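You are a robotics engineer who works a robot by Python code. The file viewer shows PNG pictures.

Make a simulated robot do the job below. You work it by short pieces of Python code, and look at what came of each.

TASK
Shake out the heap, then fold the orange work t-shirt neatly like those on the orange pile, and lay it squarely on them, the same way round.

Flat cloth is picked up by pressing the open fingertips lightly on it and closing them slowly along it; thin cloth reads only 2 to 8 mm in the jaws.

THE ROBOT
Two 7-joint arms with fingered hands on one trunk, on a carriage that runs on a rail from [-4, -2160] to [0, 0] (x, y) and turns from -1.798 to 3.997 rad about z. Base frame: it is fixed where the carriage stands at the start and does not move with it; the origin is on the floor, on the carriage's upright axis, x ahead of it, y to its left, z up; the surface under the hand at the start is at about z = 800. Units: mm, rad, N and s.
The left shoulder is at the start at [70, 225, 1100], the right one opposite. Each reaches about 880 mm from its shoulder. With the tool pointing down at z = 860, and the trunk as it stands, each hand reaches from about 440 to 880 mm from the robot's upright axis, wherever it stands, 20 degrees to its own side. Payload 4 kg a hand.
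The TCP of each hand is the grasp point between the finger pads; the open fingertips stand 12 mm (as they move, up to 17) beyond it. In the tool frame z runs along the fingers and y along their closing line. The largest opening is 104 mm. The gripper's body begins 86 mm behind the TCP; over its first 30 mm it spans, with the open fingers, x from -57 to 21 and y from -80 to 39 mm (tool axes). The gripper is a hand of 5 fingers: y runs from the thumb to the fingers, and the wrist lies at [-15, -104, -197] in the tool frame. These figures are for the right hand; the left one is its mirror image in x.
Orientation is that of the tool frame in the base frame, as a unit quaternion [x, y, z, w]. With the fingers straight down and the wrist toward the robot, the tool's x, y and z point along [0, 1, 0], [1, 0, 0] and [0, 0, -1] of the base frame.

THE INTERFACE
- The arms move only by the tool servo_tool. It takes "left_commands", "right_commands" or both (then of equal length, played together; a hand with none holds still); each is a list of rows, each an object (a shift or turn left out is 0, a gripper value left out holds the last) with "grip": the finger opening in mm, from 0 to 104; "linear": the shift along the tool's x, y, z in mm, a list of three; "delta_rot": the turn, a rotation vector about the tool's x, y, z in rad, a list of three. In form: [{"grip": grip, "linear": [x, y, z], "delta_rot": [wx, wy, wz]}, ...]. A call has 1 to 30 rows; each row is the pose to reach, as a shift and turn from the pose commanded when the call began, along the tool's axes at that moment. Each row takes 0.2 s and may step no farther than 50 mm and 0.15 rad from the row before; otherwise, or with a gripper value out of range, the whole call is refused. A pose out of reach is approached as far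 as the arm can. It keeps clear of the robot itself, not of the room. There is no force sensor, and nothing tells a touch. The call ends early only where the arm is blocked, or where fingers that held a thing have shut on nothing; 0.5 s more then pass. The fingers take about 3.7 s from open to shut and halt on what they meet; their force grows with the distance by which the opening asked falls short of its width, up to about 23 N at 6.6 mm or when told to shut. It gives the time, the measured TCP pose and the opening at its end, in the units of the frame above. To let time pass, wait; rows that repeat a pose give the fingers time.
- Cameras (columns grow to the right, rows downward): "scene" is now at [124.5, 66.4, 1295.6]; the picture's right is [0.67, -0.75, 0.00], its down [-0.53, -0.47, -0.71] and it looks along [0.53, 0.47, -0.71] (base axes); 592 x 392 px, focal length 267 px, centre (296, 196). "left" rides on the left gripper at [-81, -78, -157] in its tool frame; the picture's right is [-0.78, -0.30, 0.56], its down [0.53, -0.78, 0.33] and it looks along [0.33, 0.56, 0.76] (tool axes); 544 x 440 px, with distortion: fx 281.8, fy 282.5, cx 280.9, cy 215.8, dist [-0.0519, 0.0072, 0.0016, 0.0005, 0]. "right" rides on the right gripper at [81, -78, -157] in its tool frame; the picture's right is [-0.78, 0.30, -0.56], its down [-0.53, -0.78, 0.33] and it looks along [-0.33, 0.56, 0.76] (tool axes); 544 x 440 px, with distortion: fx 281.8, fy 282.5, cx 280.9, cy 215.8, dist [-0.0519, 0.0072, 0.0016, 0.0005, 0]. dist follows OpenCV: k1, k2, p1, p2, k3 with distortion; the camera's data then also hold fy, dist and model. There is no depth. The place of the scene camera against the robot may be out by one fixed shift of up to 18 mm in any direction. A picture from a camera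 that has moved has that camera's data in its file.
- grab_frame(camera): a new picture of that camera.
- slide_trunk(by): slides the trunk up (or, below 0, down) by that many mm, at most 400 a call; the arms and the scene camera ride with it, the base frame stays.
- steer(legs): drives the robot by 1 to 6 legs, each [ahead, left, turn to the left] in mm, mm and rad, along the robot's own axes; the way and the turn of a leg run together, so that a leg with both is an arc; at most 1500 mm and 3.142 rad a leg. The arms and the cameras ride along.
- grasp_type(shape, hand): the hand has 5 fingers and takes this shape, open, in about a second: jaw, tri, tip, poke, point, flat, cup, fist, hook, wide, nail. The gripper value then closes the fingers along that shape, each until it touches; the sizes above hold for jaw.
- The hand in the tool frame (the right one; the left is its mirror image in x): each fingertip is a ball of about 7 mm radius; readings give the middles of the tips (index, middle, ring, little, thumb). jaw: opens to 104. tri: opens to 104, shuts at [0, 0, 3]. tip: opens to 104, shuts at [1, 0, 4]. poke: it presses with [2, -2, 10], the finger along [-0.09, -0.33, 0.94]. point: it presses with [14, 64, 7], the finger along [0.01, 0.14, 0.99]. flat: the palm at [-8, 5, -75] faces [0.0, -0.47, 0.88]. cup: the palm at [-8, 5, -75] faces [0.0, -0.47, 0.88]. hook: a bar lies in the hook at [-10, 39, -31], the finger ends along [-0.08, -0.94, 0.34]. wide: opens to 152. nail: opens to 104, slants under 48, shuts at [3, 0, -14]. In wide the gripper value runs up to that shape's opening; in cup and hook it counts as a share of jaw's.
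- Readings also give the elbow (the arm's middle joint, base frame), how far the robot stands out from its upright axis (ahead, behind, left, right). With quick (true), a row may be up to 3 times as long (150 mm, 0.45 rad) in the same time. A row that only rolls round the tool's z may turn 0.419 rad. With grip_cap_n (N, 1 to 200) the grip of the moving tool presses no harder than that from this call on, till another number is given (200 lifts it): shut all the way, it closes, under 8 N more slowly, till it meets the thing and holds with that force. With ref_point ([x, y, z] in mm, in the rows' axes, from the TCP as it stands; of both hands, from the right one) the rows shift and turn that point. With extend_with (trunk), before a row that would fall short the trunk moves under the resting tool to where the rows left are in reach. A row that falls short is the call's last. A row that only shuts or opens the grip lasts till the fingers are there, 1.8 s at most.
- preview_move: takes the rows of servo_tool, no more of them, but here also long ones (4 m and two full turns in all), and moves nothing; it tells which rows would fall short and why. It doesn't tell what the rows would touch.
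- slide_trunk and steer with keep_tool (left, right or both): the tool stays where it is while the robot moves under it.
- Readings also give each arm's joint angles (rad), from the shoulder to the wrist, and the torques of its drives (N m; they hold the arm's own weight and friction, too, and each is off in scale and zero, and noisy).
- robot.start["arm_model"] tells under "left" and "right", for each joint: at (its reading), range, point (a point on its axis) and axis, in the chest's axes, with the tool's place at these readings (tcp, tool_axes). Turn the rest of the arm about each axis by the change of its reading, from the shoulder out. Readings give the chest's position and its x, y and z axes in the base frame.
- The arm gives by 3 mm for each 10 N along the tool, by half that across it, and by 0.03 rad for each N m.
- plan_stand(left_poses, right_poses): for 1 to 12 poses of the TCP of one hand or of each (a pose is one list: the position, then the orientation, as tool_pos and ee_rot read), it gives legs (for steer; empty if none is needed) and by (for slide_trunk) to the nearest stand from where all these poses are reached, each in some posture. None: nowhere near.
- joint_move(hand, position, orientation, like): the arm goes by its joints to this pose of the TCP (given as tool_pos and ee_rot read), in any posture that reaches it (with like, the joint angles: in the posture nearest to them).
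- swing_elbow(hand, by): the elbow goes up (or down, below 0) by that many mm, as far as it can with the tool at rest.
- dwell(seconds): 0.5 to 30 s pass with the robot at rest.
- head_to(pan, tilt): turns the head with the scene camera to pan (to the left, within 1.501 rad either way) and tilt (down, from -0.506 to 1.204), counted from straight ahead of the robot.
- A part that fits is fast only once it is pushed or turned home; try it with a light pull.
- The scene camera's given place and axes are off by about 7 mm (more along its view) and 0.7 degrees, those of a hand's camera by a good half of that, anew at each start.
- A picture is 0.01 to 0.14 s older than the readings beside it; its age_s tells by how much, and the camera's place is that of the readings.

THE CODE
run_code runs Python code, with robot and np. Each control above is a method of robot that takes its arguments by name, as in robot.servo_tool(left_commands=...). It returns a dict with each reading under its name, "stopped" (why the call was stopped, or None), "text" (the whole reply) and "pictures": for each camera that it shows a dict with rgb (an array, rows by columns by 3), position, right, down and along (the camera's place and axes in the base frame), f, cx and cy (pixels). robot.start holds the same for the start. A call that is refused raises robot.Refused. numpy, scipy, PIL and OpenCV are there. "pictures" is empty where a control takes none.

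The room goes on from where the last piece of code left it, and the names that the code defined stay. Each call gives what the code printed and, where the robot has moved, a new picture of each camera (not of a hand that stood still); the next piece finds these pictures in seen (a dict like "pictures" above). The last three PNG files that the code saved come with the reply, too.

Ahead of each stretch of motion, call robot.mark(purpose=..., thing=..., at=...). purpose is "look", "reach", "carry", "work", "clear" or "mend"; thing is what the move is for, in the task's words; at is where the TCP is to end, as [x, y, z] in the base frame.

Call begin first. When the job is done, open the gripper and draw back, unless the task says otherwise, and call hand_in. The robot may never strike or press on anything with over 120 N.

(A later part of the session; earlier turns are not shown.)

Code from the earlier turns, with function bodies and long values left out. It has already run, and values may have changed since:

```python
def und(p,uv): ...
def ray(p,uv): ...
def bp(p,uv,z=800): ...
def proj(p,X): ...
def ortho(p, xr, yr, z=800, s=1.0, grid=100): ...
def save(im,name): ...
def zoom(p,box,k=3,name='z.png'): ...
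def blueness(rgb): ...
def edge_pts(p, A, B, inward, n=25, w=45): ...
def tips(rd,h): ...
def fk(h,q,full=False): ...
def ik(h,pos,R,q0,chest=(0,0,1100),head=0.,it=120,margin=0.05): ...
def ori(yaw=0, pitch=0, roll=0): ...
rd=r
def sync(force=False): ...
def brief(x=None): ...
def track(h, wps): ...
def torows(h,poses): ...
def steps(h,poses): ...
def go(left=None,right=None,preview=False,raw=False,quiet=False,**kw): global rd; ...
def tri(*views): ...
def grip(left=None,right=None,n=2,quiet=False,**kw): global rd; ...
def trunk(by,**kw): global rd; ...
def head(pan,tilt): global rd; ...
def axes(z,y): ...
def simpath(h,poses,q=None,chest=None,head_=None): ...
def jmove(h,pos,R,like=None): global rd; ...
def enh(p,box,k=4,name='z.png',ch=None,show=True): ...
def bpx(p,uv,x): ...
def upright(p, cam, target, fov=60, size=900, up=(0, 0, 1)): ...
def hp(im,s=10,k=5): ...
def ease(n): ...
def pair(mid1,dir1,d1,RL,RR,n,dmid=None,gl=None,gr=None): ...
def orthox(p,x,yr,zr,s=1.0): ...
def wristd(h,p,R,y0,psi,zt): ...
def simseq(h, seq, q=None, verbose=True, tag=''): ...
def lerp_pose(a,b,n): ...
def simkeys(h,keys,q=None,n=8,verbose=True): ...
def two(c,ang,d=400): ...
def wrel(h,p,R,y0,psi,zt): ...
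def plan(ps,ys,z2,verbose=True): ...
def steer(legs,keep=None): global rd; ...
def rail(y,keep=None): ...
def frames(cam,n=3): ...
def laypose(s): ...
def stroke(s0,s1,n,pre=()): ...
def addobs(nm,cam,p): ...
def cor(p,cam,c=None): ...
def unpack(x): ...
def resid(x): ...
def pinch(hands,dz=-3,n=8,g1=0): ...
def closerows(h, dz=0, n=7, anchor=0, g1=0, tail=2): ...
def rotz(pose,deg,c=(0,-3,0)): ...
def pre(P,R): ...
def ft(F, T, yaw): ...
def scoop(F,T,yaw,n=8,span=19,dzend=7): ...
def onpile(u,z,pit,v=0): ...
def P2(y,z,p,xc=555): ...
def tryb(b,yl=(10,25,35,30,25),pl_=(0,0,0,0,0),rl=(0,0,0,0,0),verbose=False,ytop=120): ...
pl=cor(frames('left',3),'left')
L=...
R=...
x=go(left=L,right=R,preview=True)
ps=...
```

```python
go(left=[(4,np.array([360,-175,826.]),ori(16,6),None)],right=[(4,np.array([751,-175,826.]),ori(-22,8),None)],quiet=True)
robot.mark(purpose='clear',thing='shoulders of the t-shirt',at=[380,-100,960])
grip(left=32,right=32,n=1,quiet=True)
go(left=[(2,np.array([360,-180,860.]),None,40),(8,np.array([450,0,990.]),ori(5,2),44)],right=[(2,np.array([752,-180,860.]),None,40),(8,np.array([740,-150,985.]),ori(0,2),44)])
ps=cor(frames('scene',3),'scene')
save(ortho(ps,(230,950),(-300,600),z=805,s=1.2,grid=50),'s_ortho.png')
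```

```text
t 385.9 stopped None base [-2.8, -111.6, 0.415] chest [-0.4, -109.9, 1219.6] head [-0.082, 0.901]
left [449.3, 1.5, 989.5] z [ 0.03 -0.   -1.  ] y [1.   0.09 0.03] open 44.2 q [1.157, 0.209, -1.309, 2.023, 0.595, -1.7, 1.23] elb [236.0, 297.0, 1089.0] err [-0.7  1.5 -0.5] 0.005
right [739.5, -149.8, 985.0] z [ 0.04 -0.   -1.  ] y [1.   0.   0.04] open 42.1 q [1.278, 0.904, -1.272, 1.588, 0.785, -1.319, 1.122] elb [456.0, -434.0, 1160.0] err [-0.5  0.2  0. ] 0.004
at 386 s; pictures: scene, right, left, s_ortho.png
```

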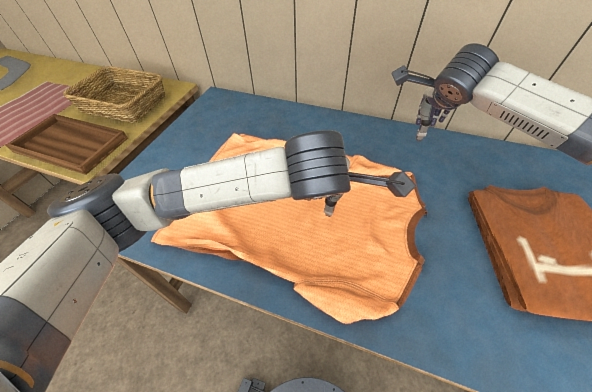

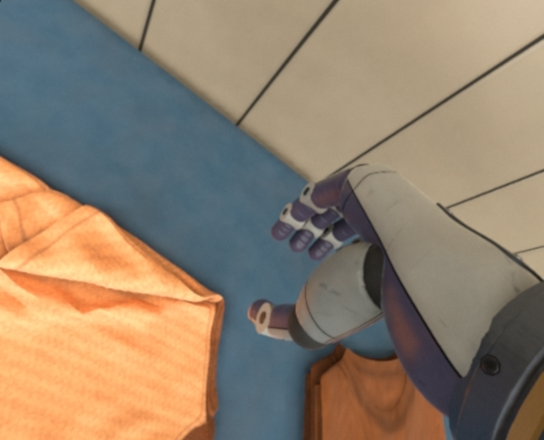

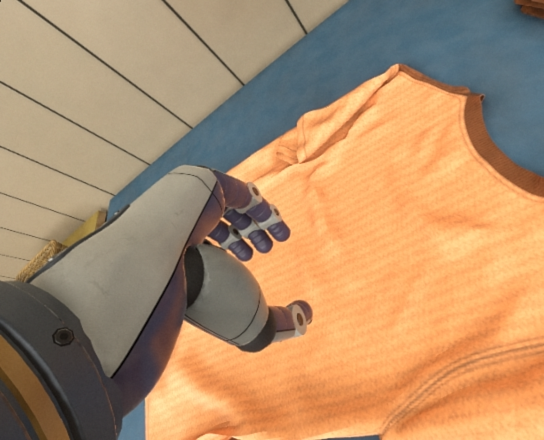

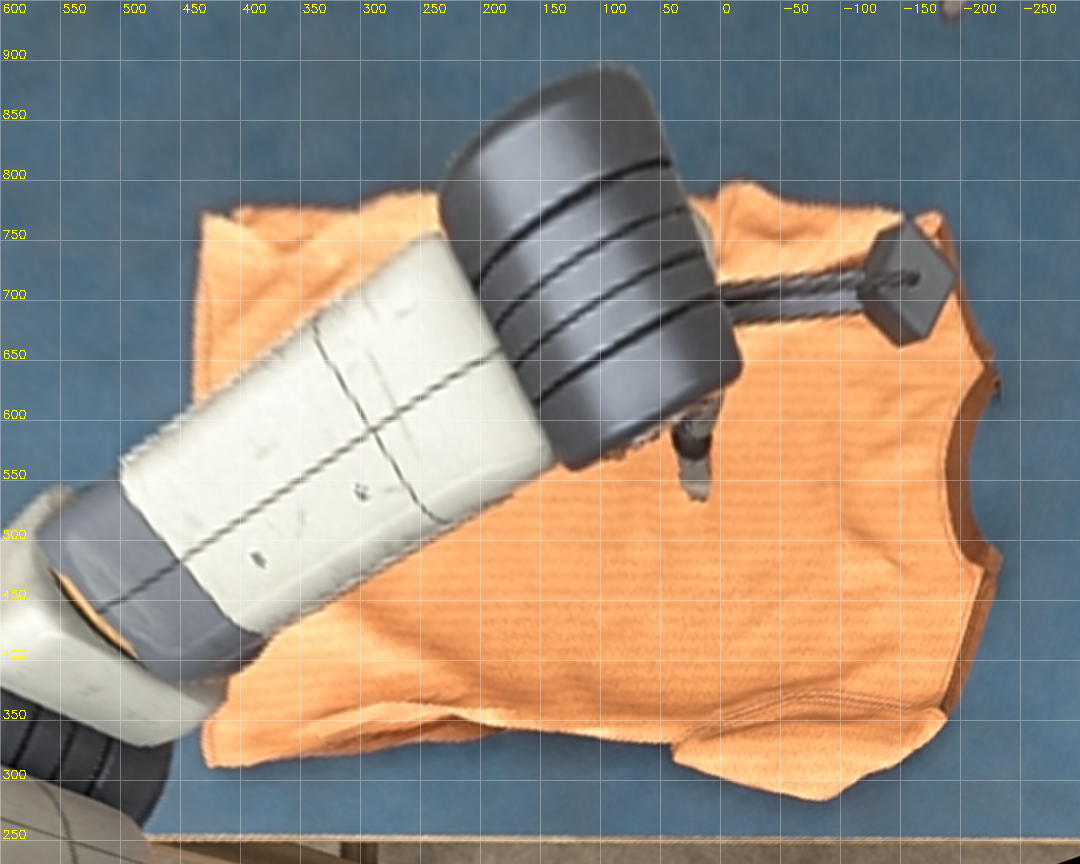

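```python
robot.mark(purpose='reach',thing='far hem corner and far sleeve of the t-shirt',at=[765,410,813])
x0,y0,ps_=rd['robot x, y, heading']
steer([[0,0,-ps_],[0,-y0,0]])
pl0=cor(frames('left',3),'left'); ps0=cor(frames('scene',3),'scene')
save(ortho(ps0,(230,950),(-300,600),z=805,s=1.2,grid=50),'s_ortho.png')
zoom(ps0,(230,240,430,340),5,'s_zoom.png')
```

```text
t 388.7 stopped None base [1.6, 1.5, 0.001] chest [-0.3, 1.6, 1219.6] head [-0.082, 0.901]
left [456.1, -78.3, 989.6] z [ 0.03 -0.02 -1.  ] y [ 0.95 -0.32  0.03] open 44.2 q [1.157, 0.209, -1.309, 2.023, 0.595, -1.7, 1.23] elb [380.0, 276.0, 1089.0] err [0. 0. 0.] 0.0
right [660.8, -333.0, 985.6] z [ 0.03 -0.02 -1.  ] y [ 0.91 -0.4   0.04] open 42.1 q [1.278, 0.906, -1.271, 1.59, 0.785, -1.318, 1.124] elb [287.0, -481.0, 1160.0] err [0. 0. 0.] 0.0
at 389 s; pictures: scene, right, left, s_ortho.png, s_zoom.png
```

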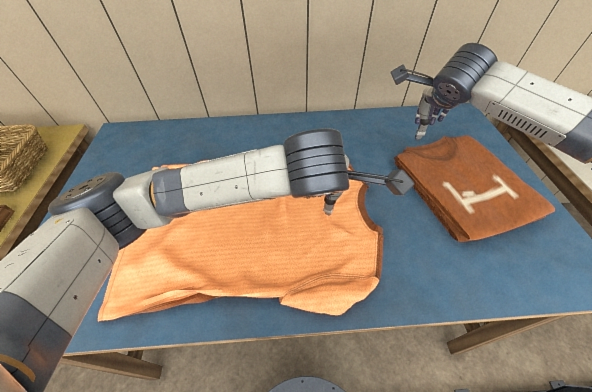

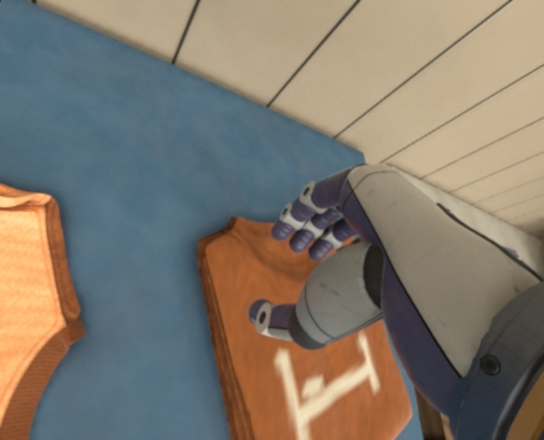

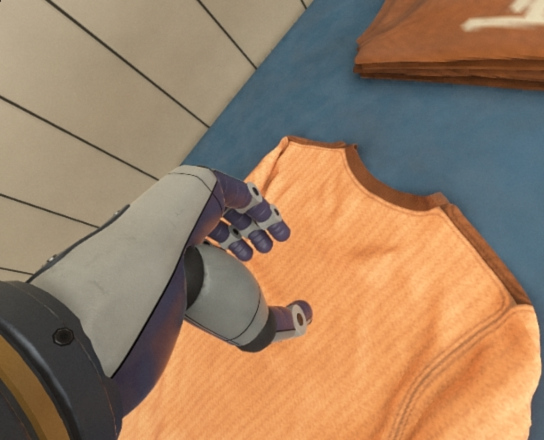

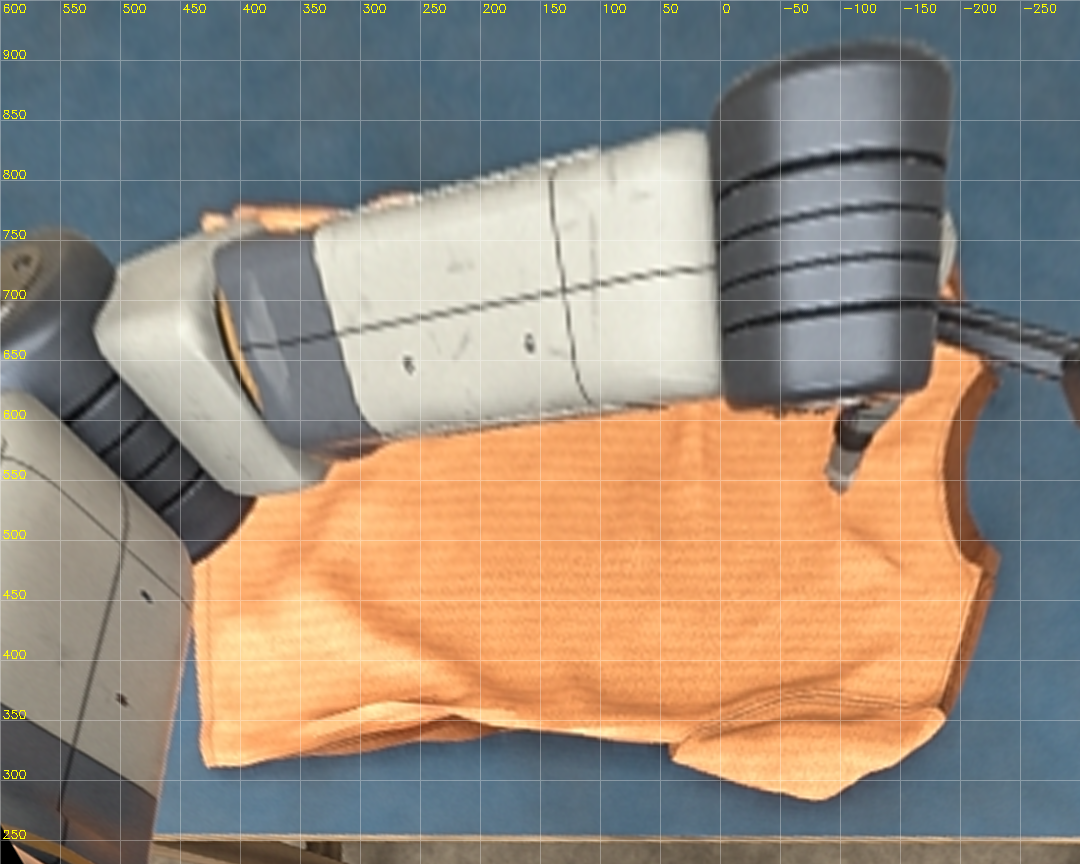

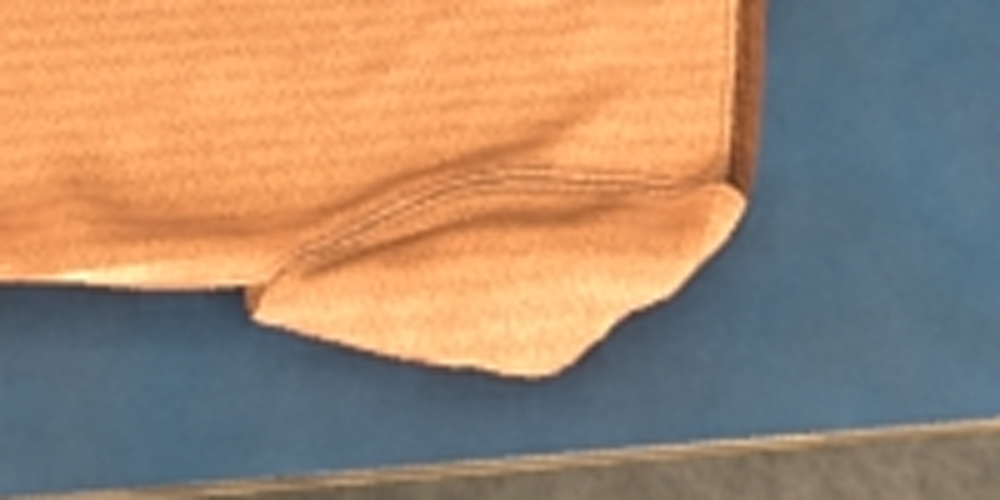

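```python
trunk(-55)
L=[(7,np.array([610,190,930.]),ori(0,6),None),(14,np.array([755,405,880.]),ori(12,8),44)]
R=[(14,np.array([735,-10,900.]),ori(5,4),44)]
x=go(left=L,right=R,preview=True)
if 'every row is in reach' in x['text']:
    go(left=L,right=R)
    ps=cor(frames('scene',3),'scene'); pl=cor(frames('left',3),'left'); pr=cor(frames('right',3),'right')
    save(ortho(ps,(230,950),(-300,600),z=805,s=1.2,grid=50),'s_ortho.png')
    save(ortho(pl,(660,860),(280,480),z=808,s=4,grid=20),'l_ortho.png')
    save(ortho(pr,(640,860),(-110,150),z=815,s=4,grid=20),'r_ortho.png')
```

```text
t 390.0 stopped None base [1.6, 1.7, 0.001] chest [-0.6, -0.1, 1165.7] head [-0.082, 0.901]
left [455.8, -79.5, 935.0] z [ 0.03 -0.02 -1.  ] y [ 0.95 -0.32  0.03] open 44.2 q [1.155, 0.209, -1.311, 2.023, 0.593, -1.698, 1.23] elb [380.0, 277.0, 1035.0] err [0. 0. 0.] 0.0
right [660.7, -334.6, 931.1] z [ 0.03 -0.02 -1.  ] y [ 0.91 -0.4   0.04] open 42.1 q [1.274, 0.904, -1.267, 1.588, 0.784, -1.319, 1.122] elb [287.0, -481.0, 1106.0] err [0. 0. 0.] 0.0
left max step [53.154  0.058]
right max step [30.909  0.047]
every row is in reach
left fingertips at the last pose, as now bent (base frame): [[785.0, 406.0, 880.0], [781.0, 422.0, 880.0], [777.0, 439.0, 884.0], [775.0, 453.0, 896.0], [726.0, 399.0, 873.0]]
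right fingertips at the last pose, as now bent (base frame): [[763.0, -1.0, 897.0], [765.0, -18.0, 897.0], [766.0, -34.0, 901.0], [768.0, -50.0, 914.0], [705.0, -12.0, 894.0]]
Traceback (most recent call last):
  File "code129", line 7, in <module>
    go(left=L,right=R)
    ~~^^^^^^^^^^^^^^^^
  File "code6", line 83, in go
    elif s[0]>lim[0] or s[1]>lim[1]: raise Exception(f'{h} step {s}')
                                     ^^^^^^^^^^^^^^^^^^^^^^^^^^^^^^^^
Exception: left step (np.float64(53.15381665420144), 0.057667183287435024)
at 390 s; pictures: scene, right, left
```

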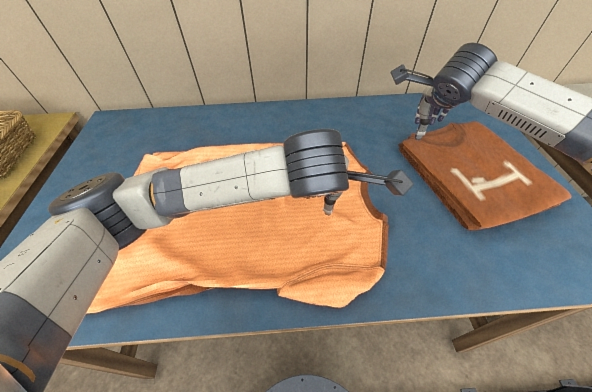

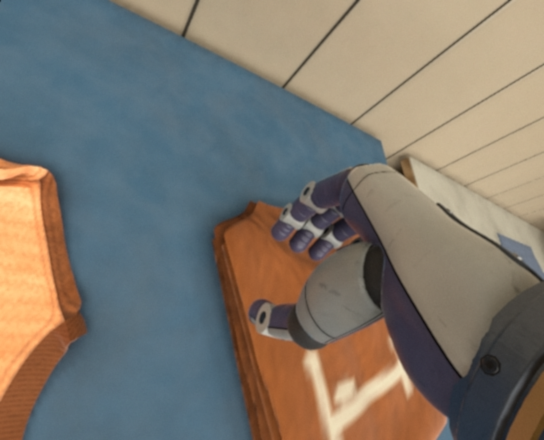

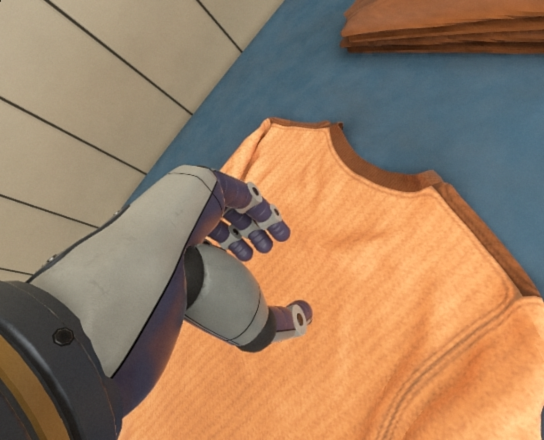

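```python
L=[(8,np.array([610,180,930.]),ori(0,6),None),(16,np.array([755,405,880.]),ori(12,8),44)]
R=[(16,np.array([735,-10,900.]),ori(5,4),44)]
go(left=L,right=R)
ps=cor(frames('scene',3),'scene'); pl=cor(frames('left',3),'left'); pr=cor(frames('right',3),'right')
save(ortho(ps,(230,950),(-300,600),z=805,s=1.2,grid=50),'s_ortho.png')
save(ortho(pl,(660,860),(280,480),z=808,s=4,grid=20),'l_ortho.png')
save(ortho(pr,(640,860),(-110,150),z=815,s=4,grid=20),'r_ortho.png')
```

```text
t 393.8 stopped None base [1.6, 1.7, 0.001] chest [-0.2, -0.3, 1164.8] head [-0.082, 0.901]
left [754.6, 405.3, 879.5] z [ 0.13  0.03 -0.99] y [0.97 0.2  0.14] open 44.2 q [1.138, 0.763, -1.079, 1.07, 0.813, -0.887, 0.579] elb [308.0, 447.0, 1065.0] err [-0.4  0.3 -0.5] 0.006
right [734.4, -9.4, 898.7] z [ 0.07  0.01 -1.  ] y [0.99 0.09 0.07] open 42.1 q [1.312, 0.183, -1.344, 1.089, 0.724, -1.115, 0.902] elb [398.0, -268.0, 1083.0] err [-0.6  0.6 -1.3] 0.004
at 394 s; pictures: scene, right, left, s_ortho.png, l_ortho.png, r_ortho.png
```

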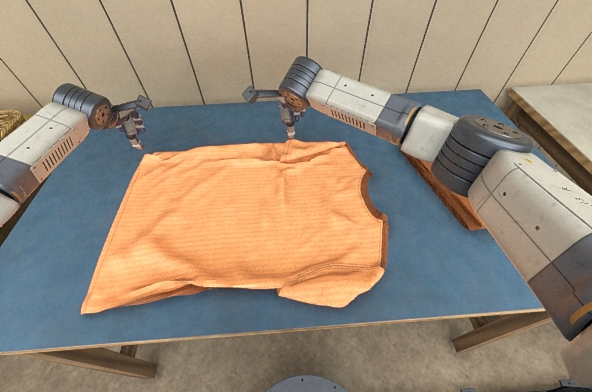

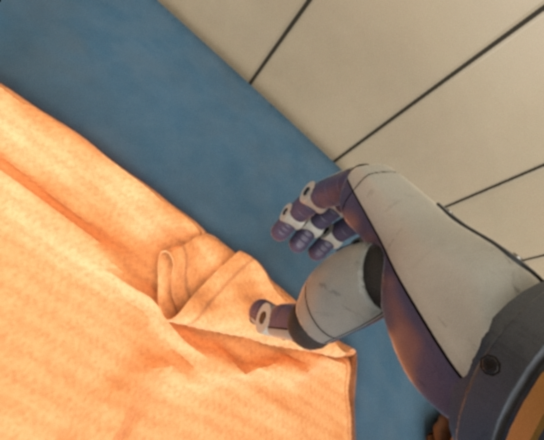

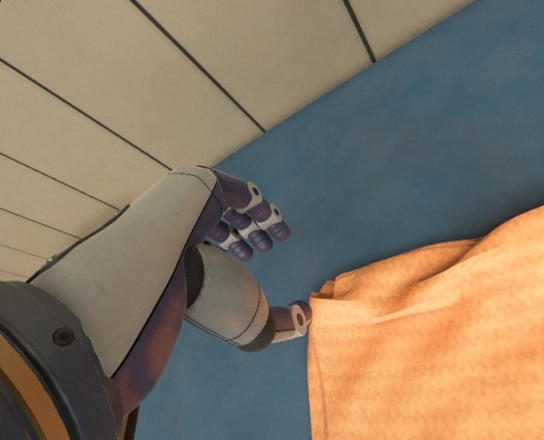

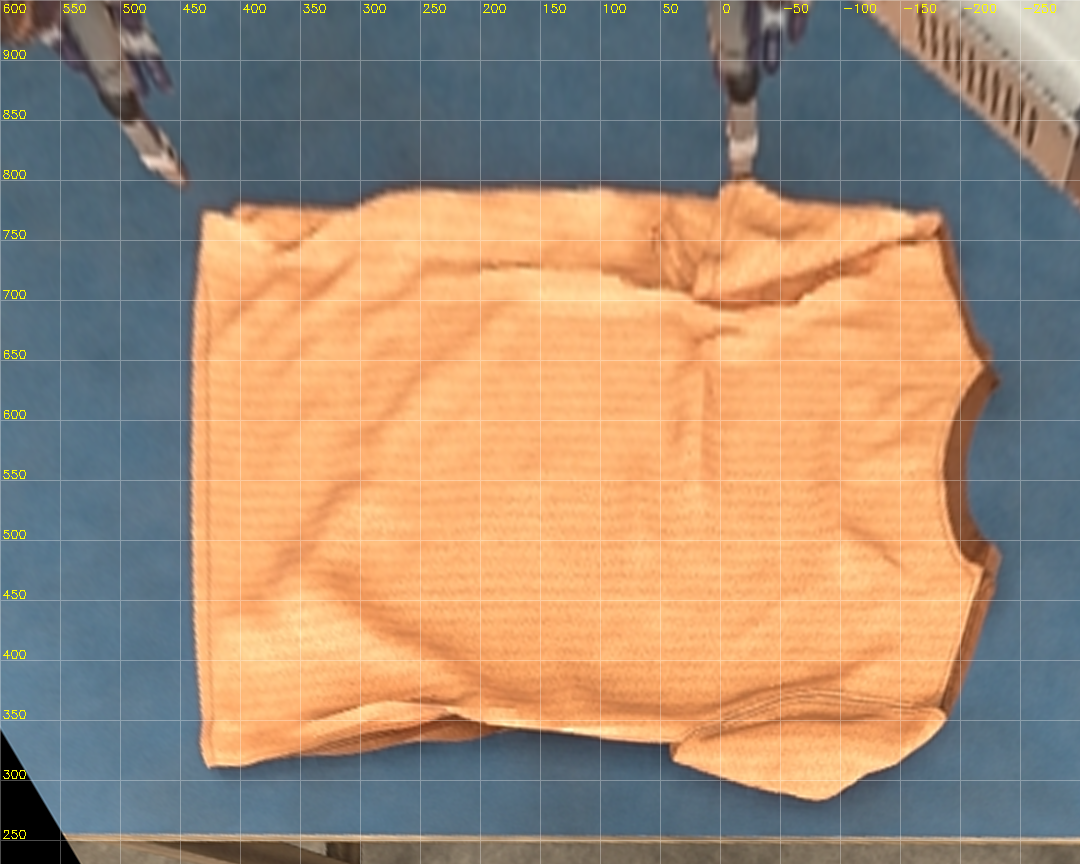

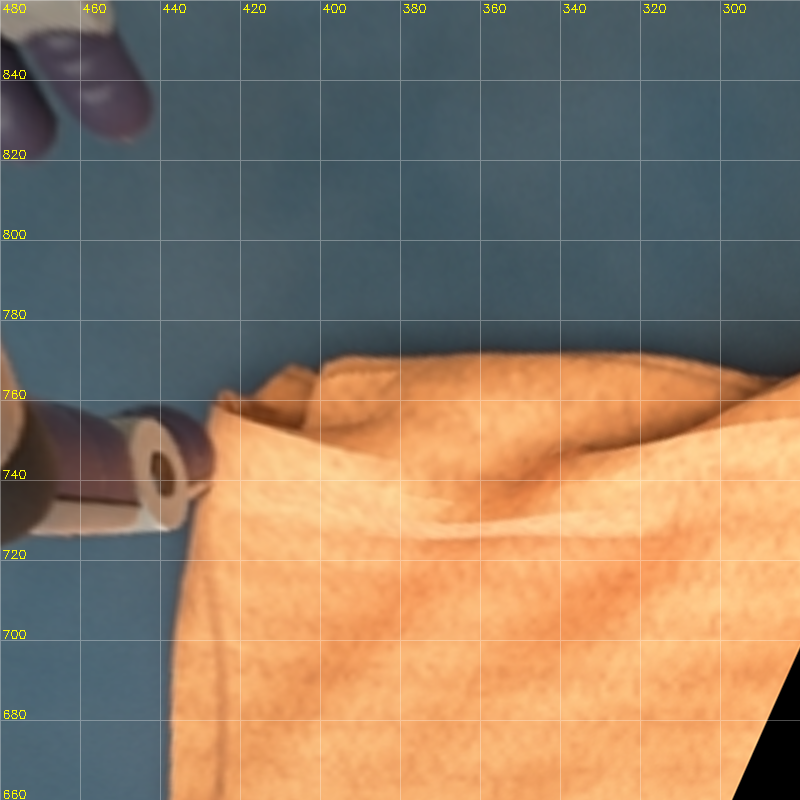

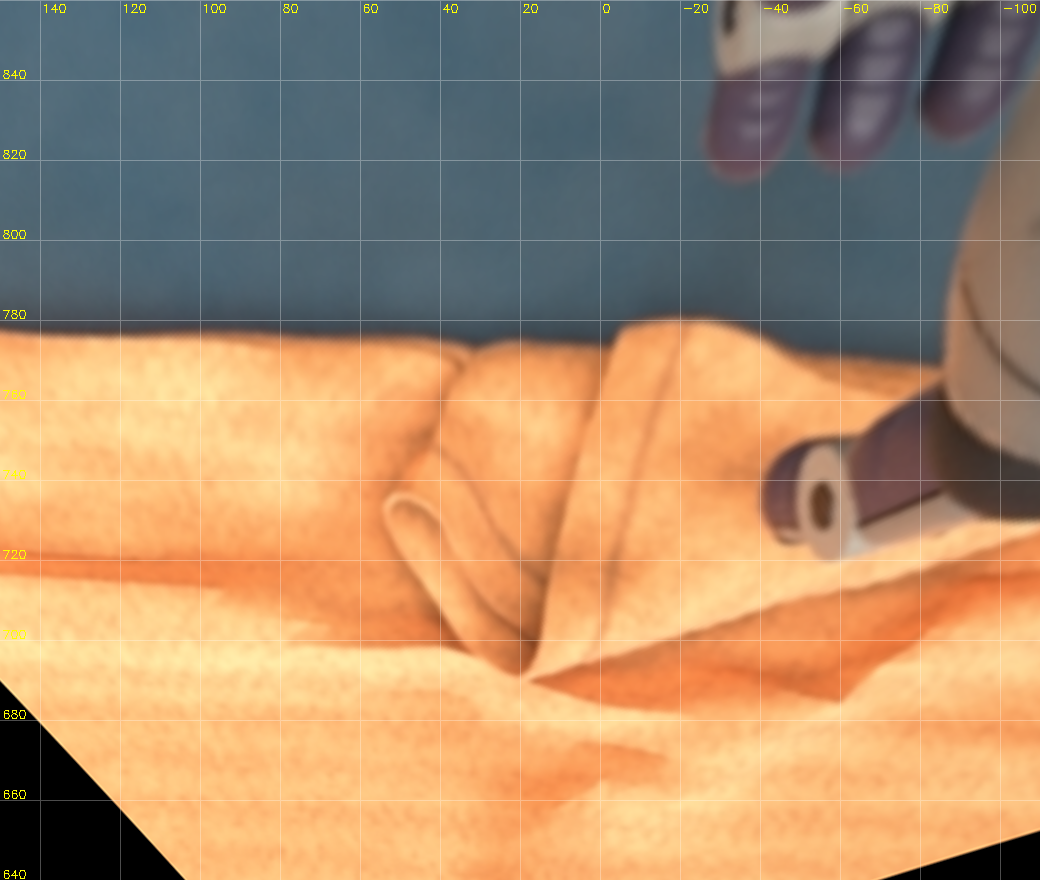

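```python
L=[(4,np.array([762,403,814.]),ori(4,-2),44)]
R=[(4,np.array([760,-22,829.]),ori(0,2),34)]
x=go(left=L,right=R,preview=True)
if 'every row is in reach' in x['text']:
    go(left=L,right=R,quiet=True)
    go(left=closerows('left',dz=-4,n=7,anchor=-1),right=closerows('right',dz=-1,n=7,anchor=0.7),raw=True)
    print(rd['left_fingertips'],rd['right_fingertips'])
```

```text
left max step [20.335  0.068]
right max step [23.343  0.029]
every row is in reach
left fingertips at the last pose, as now bent (base frame): [[791.0, 399.0, 809.0], [790.0, 416.0, 809.0], [788.0, 433.0, 813.0], [791.0, 448.0, 825.0], [732.0, 401.0, 812.0]]
right fingertips at the last pose, as now bent (base frame): [[789.0, -16.0, 825.0], [789.0, -33.0, 825.0], [788.0, -49.0, 829.0], [790.0, -65.0, 841.0], [730.0, -22.0, 824.0]]
t 397.5 stopped None base [1.6, 1.7, 0.001] chest [-0.8, -0.2, 1163.9] head [-0.082, 0.901]
left [741.9, 402.3, 812.1] z [-0.03 -0.01 -1.  ] y [ 1.    0.07 -0.03] open 9.2 q [1.112, 0.658, -1.054, 0.817, 1.049, -0.874, 0.199] elb [325.0, 419.0, 1049.0] err [-0.2  0.7  2.1] 0.006
right [770.1, -21.6, 827.3] z [ 0.03  0.   -1.  ] y [1.   0.   0.03] open 0.0 q [1.262, 0.021, -1.361, 0.681, 0.735, -0.942, 0.833] elb [395.0, -213.0, 1064.0] err [-0.4  0.4 -0.7] 0.001
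[[-7.5, 13.5, 4.1], [10.9, 10.2, 2.4], [27.7, 6.9, 0.3], [42.4, 10.1, -12.1], [-3.0, -0.2, -0.6]] [[7.9, 0.1, 2.5], [-12.2, -2.3, 1.9], [-27.8, -0.3, 0.1], [-43.0, 2.5, -11.8], [-0.6, 3.8, 0.1]]
at 398 s; pictures: scene, right, left
```

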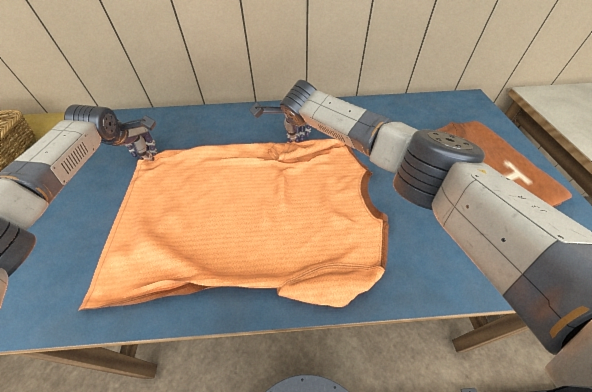

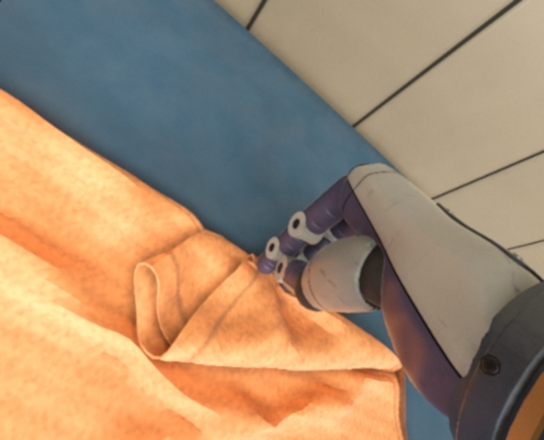

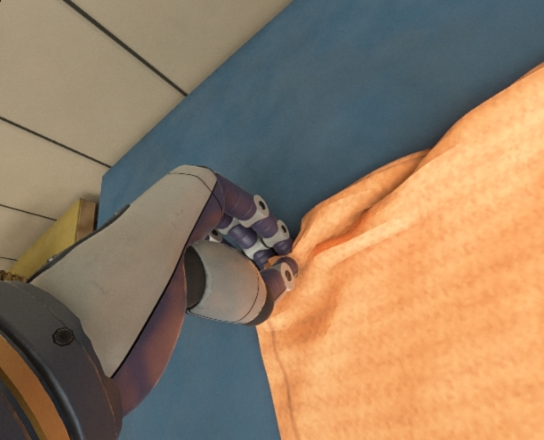

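```python
robot.mark(purpose='work',thing='far side of the t-shirt, folded in',at=[482,-92,833])
go(left=[(3,np.array([738,406,838.]),None,None)],right=[(3,np.array([776,-36,885.]),ori(4,4),None)])
print(rd['left_fingertips'],rd['right_fingertips'])
```

```text
t 398.8 stopped None base [1.6, 1.7, 0.001] chest [-0.3, -0.0, 1164.3] head [-0.082, 0.901]
left [737.3, 406.0, 837.5] z [-0.03 -0.   -1.  ] y [ 1.    0.07 -0.03] open 6.0 q [1.147, 0.709, -1.086, 0.892, 1.07, -0.92, 0.232] elb [319.0, 433.0, 1062.0] err [-0.7  0.  -0.5] 0.003
right [775.9, -35.3, 884.3] z [ 0.07  0.01 -1.  ] y [1.   0.07 0.07] open 0.0 q [1.316, 0.12, -1.319, 0.838, 0.77, -0.997, 0.759] elb [400.0, -247.0, 1084.0] err [-0.1  0.7 -0.7] 0.003
[[-3.8, 13.1, 4.5], [10.8, 9.6, 3.6], [27.2, 4.9, 0.4], [43.3, 6.8, -11.6], [-2.0, -0.3, -1.2]] [[6.5, 2.5, 3.5], [-12.5, 0.2, 3.4], [-27.1, 3.3, 0.4], [-42.9, 6.3, -11.8], [-1.2, 4.6, 0.3]]
at 399 s; pictures: scene, right, left
```

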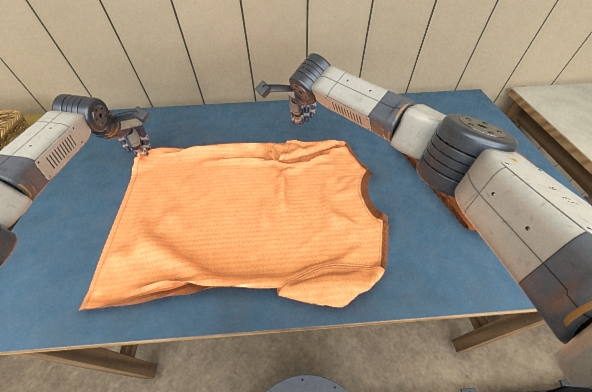

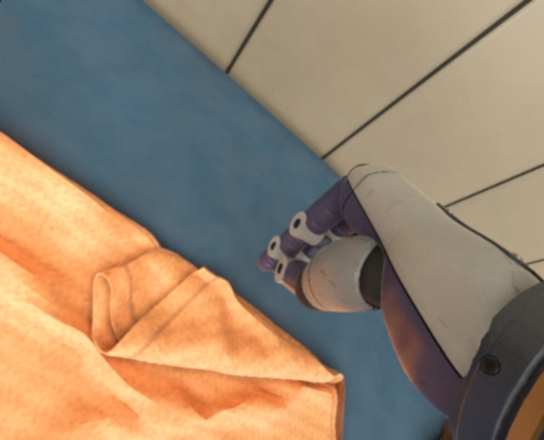

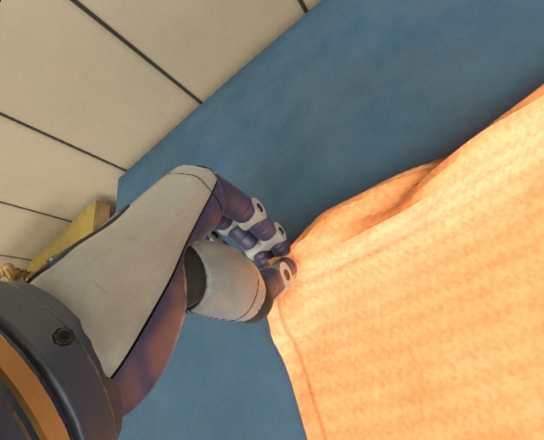

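```python
pr2=cor(frames('right',3),'right'); ps2=cor(frames('scene',3),'scene')
zoom(pr2,(70,220,350,400),4,'r_zoom.png')
zoom(ps2,(255,125,355,175),10,'s_zoom.png')
print('lower loop',tri((pr,(163,251)),(pr2,(98,273))))
print('pleat',tri((pr,(171,321)),(pr2,(103,353))))
print('shoulder',tri((pr,(355,350)),(pr2,(343,376))))
print('armpit',tri((pr,(204,233)),(pr2,(159,247))))
for z in (812,818,824,830): print(z,bp(pr2,(203,268),z))
```

```text
lower loop (array([731.7,  53.2, 822.5]), [0.3, 0.3])
pleat (array([692.4,  19.4, 817.1]), [2.9, 2.9])
shoulder (array([ 760.9, -183.4,  811.6]), [0.2, 0.2])
armpit (array([776.7,  31.1, 804.6]), [0.1, 0.1])
812 [[778.7027  -7.7727 812.    ]]
818 [[776.0733  -6.5488 818.    ]]
824 [[773.4438  -5.3249 824.    ]]
830 [[770.8144  -4.1011 830.    ]]
at 399 s; pictures: r_zoom.png, s_zoom.png
```

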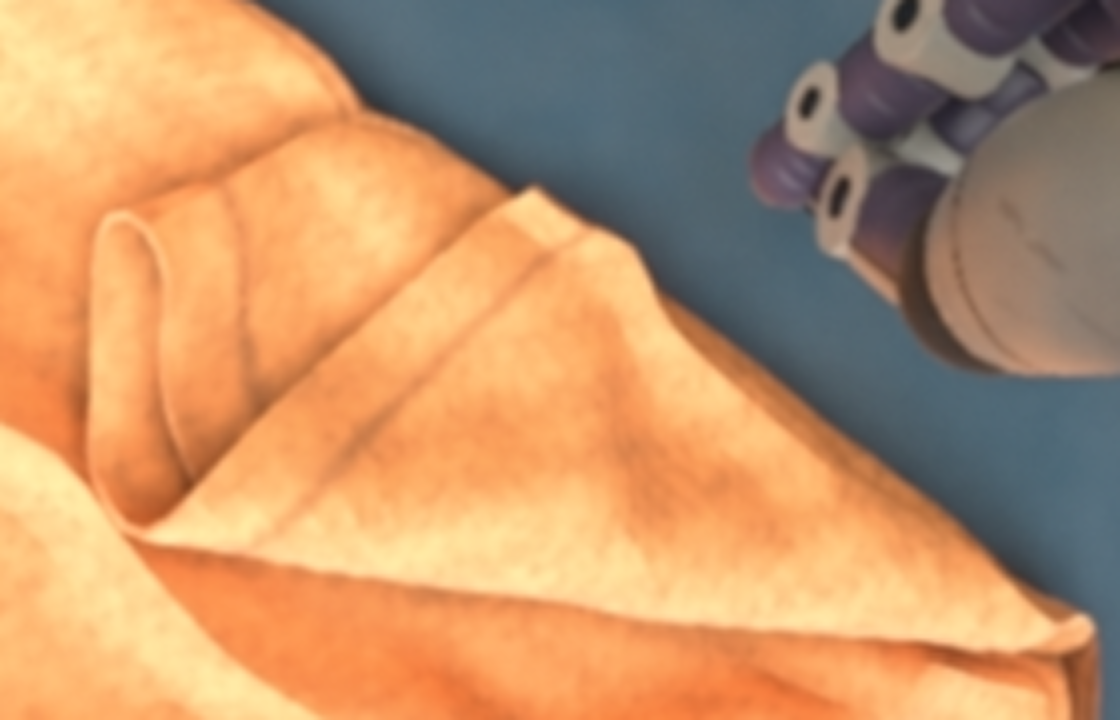

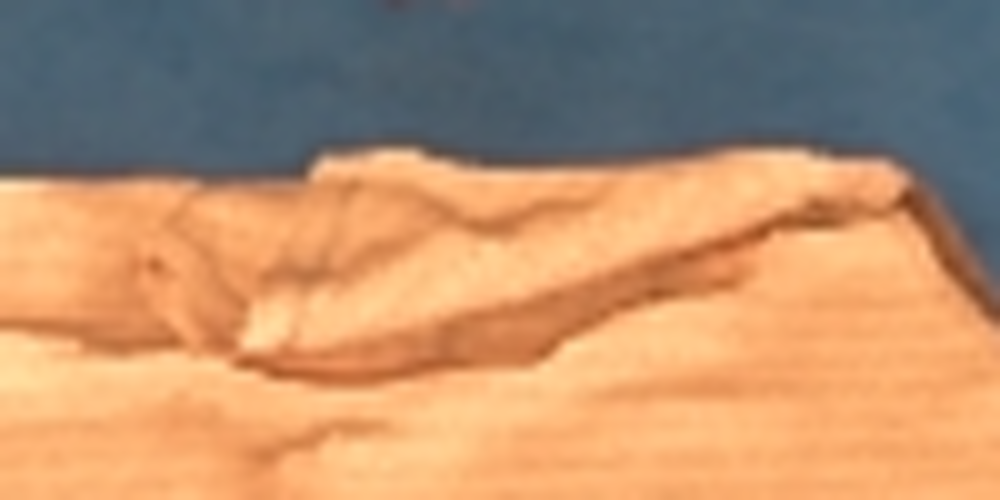

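```python
print(tri((ps2,(287,141)),(pr2,(203,268))))
robot.mark(purpose='mend',thing='far sleeve corner, pinched again lower',at=[748,-20,821])
F=[792,-21,819.];T=[737,-21,816.]
p,R_,g=ft(F,T,0)
go(right=[(3,p+[0,0,28],R_,g),(6,p,R_,g)],quiet=True)
go(right=scoop(F,T,0,n=7,dzend=0),raw=True)
print(rd['right_fingertips'])
go(right=[(3,np.array([762,-32,880.]),ori(4,4),None)])
print(rd['right_fingertips'])
```

```text
(array([775.5,  -5.1, 818.1]), [1.4, 1.4])
t 404.5 stopped None base [1.6, 1.7, 0.001] chest [-0.3, -0.1, 1164.4] head [-0.082, 0.901]
left [737.3, 405.9, 837.4] z [-0.03 -0.   -1.  ] y [ 1.    0.07 -0.03] open 6.0 q [1.145, 0.707, -1.086, 0.89, 1.07, -0.918, 0.23] elb [319.0, 432.0, 1062.0] err [-0.7 -0.1 -0.6] 0.003
right [746.7, -20.8, 821.7] z [ 0.  0. -1.] y [1. 0. 0.] open 0.0 q [1.237, 0.086, -1.367, 0.833, 0.717, -1.016, 0.895] elb [393.0, -235.0, 1057.0] err [ 0.2  0.2 -0.8] 0.005
[[7.9, 5.2, 4.8], [-9.4, 0.2, 4.4], [-26.8, 0.1, 0.0], [-43.3, 2.3, -12.2], [0.5, 1.5, 2.4]]
t 405.6 stopped None base [1.6, 1.7, 0.001] chest [-0.2, 0.0, 1165.5] head [-0.082, 0.901]
left [737.4, 406.0, 837.2] z [-0.03 -0.   -1.  ] y [ 1.    0.07 -0.03] open 6.0 q [1.145, 0.707, -1.086, 0.888, 1.07, -0.916, 0.23] elb [320.0, 432.0, 1062.0] err [-0.6  0.  -0.8] 0.003
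right [762.1, -31.4, 879.1] z [ 0.06  0.01 -1.  ] y [1.   0.07 0.07] open 0.0 q [1.307, 0.155, -1.353, 0.925, 0.761, -1.014, 0.824] elb [398.0, -258.0, 1081.0] err [ 0.1  0.6 -0.9] 0.006
[[7.0, 5.0, 5.2], [-10.9, 1.9, 2.7], [-27.5, 2.7, 0.1], [-42.7, 5.2, -12.2], [-0.2, -2.0, 2.2]]
at 406 s; pictures: scene, right
```

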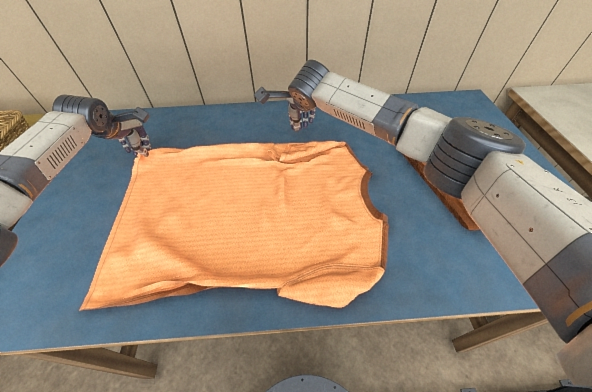

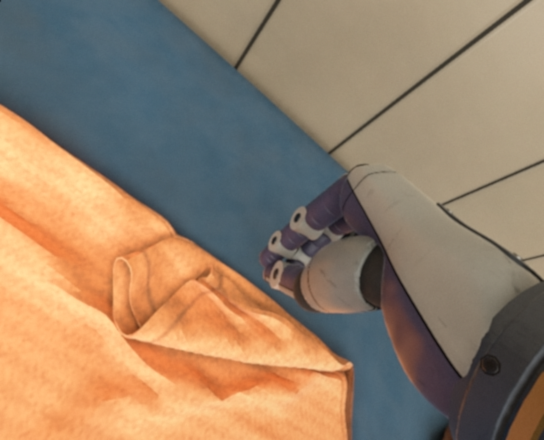

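```python
pr3=cor(frames('right',3),'right'); ps3=cor(frames('scene',3),'scene')
zoom(pr3,(90,220,370,400),4,'r_zoom.png')
zoom(ps3,(255,125,355,175),10,'s_zoom.png')
save(ortho(pr3,(660,820),(-110,90),z=815,s=5,grid=20),'r_ortho.png')
```

```text
at 406 s; pictures: r_zoom.png, s_zoom.png, r_ortho.png
```

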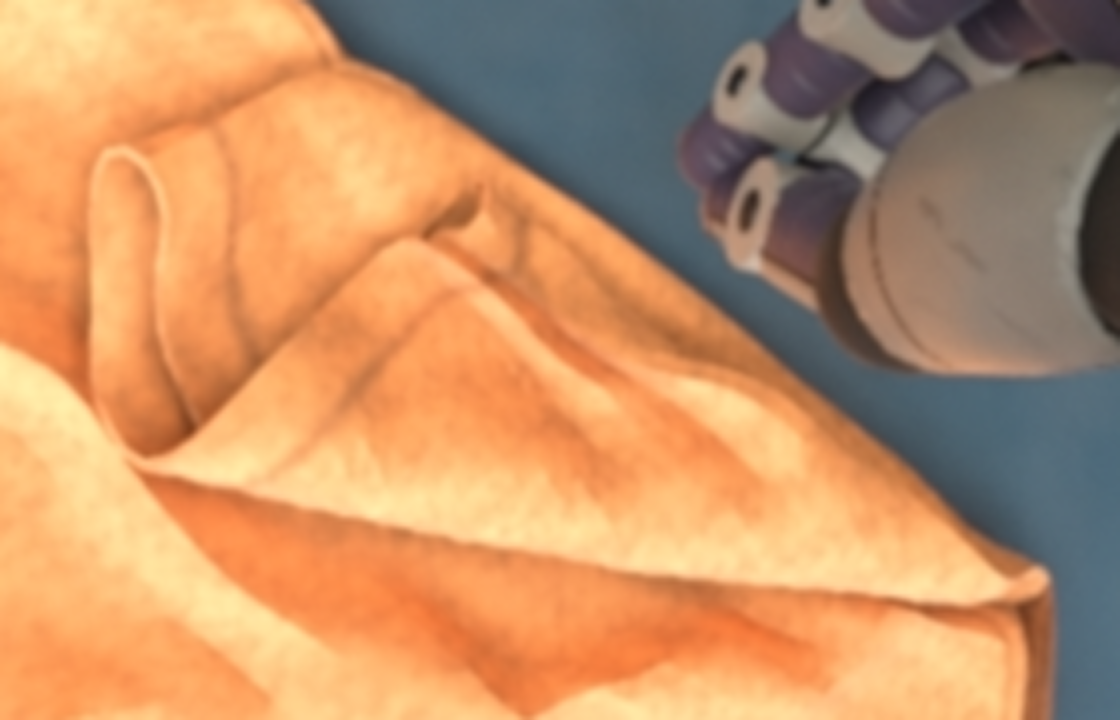

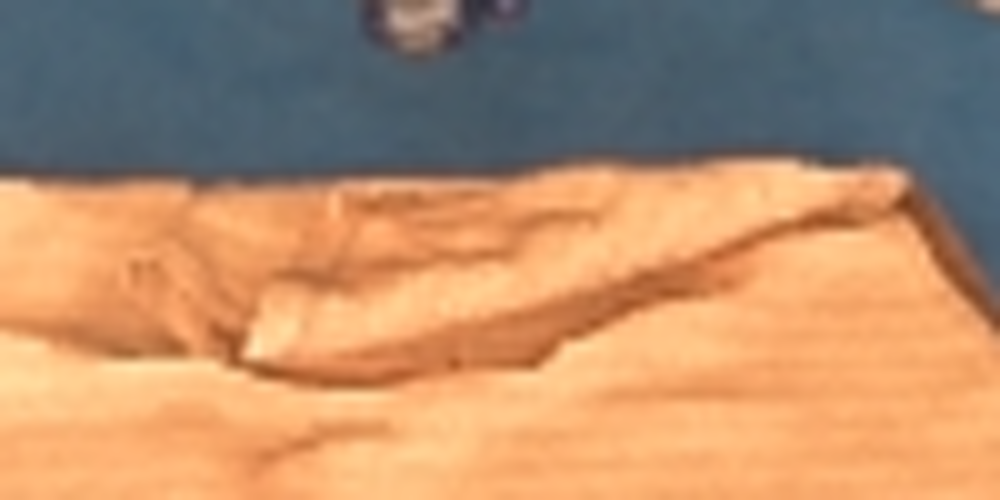

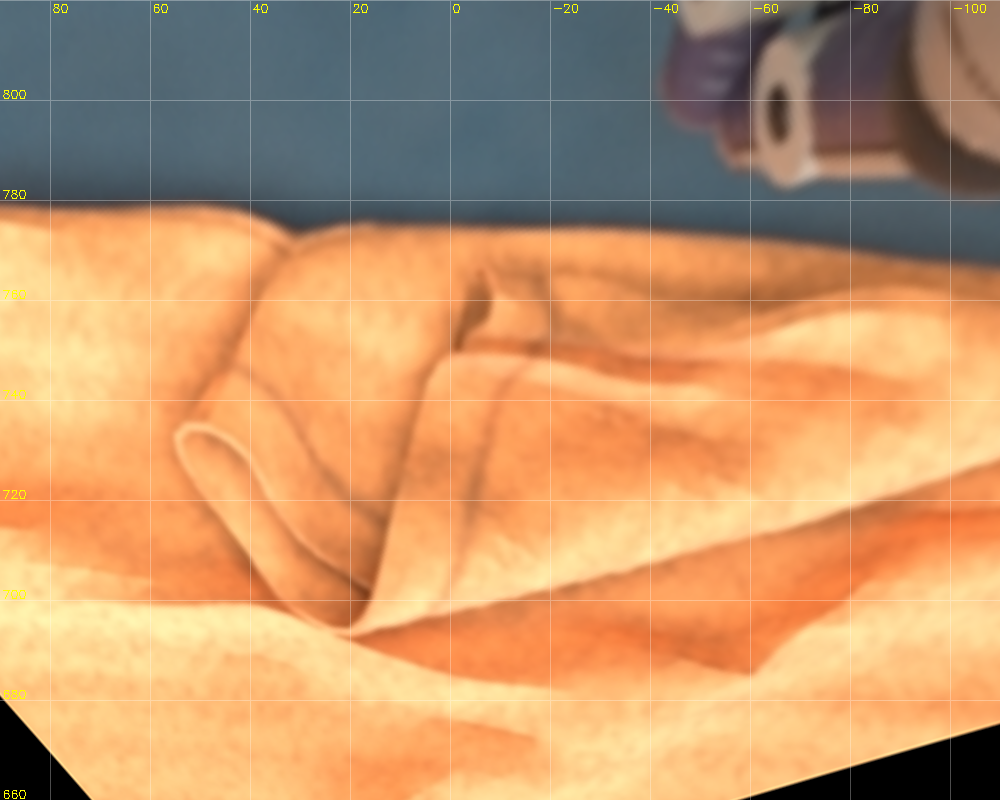

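```python
go(right=[(3,np.array([744,-19,850.]),ori(0,0),38),(6,np.array([744,-19,818.]),None,38)],quiet=True)
go(right=closerows('right',dz=-1.5,n=7,anchor=0),raw=True)
print(rd['right_fingertips'])
go(right=[(3,np.array([758,-30,875.]),ori(4,4),None)])
print(rd['right_fingertips'])
```

```text
t 410.7 stopped None base [1.6, 1.7, 0.001] chest [-0.5, 0.0, 1165.6] head [-0.082, 0.901]
left [737.2, 406.0, 837.5] z [-0.03 -0.   -1.  ] y [ 1.    0.07 -0.03] open 6.0 q [1.145, 0.707, -1.086, 0.888, 1.07, -0.916, 0.23] elb [320.0, 432.0, 1062.0] err [-0.8  0.  -0.5] 0.003
right [743.9, -18.7, 816.8] z [-0.  0. -1.] y [ 1.  0. -0.] open 9.9 q [1.227, 0.082, -1.363, 0.831, 0.71, -1.014, 0.899] elb [392.0, -233.0, 1054.0] err [-0.1  0.3  0.3] 0.004
[[6.0, 13.3, 3.9], [-12.0, 13.4, 3.3], [-28.1, 8.1, 1.3], [-43.2, 9.7, -12.2], [1.9, -3.0, 0.0]]
t 411.9 stopped None base [1.6, 1.7, 0.001] chest [-0.2, 0.0, 1164.0] head [-0.082, 0.901]
left [737.4, 406.0, 837.5] z [-0.03 -0.   -1.  ] y [ 1.    0.07 -0.03] open 6.0 q [1.147, 0.709, -1.086, 0.892, 1.072, -0.92, 0.23] elb [319.0, 433.0, 1061.0] err [-0.6  0.  -0.5] 0.003
right [757.9, -29.6, 873.9] z [ 0.06  0.01 -1.  ] y [1.   0.07 0.07] open 9.9 q [1.304, 0.161, -1.365, 0.946, 0.754, -1.018, 0.846] elb [397.0, -260.0, 1078.0] err [-0.1  0.4 -1.1] 0.006
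[[5.0, 13.1, 3.7], [-10.9, 11.9, 3.8], [-28.1, 8.1, 1.3], [-43.2, 9.7, -12.2], [1.9, -3.0, 0.0]]
at 412 s; pictures: scene, right
```

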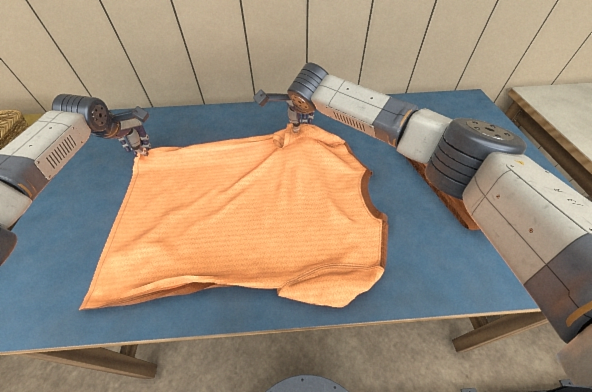

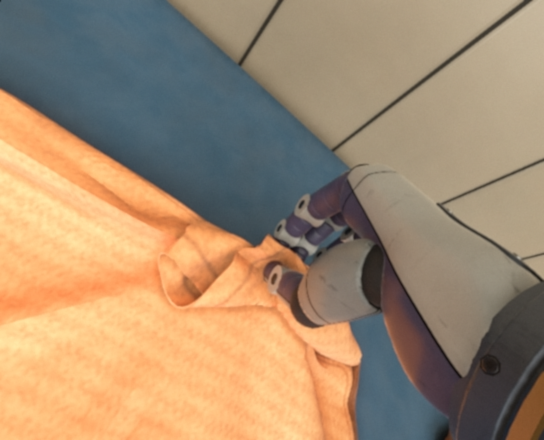

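```python
pr4=cor(frames('right',3),'right'); ps4=cor(frames('scene',3),'scene')
zoom(pr4,(120,190,400,390),4,'r_zoom.png')
zoom(ps4,(255,105,365,175),10,'s_zoom.png')
save(ortho(ps4,(230,950),(-300,600),z=805,s=1.2,grid=50),'s_ortho.png')
```

```text
at 412 s; pictures: r_zoom.png, s_zoom.png, s_ortho.png
```

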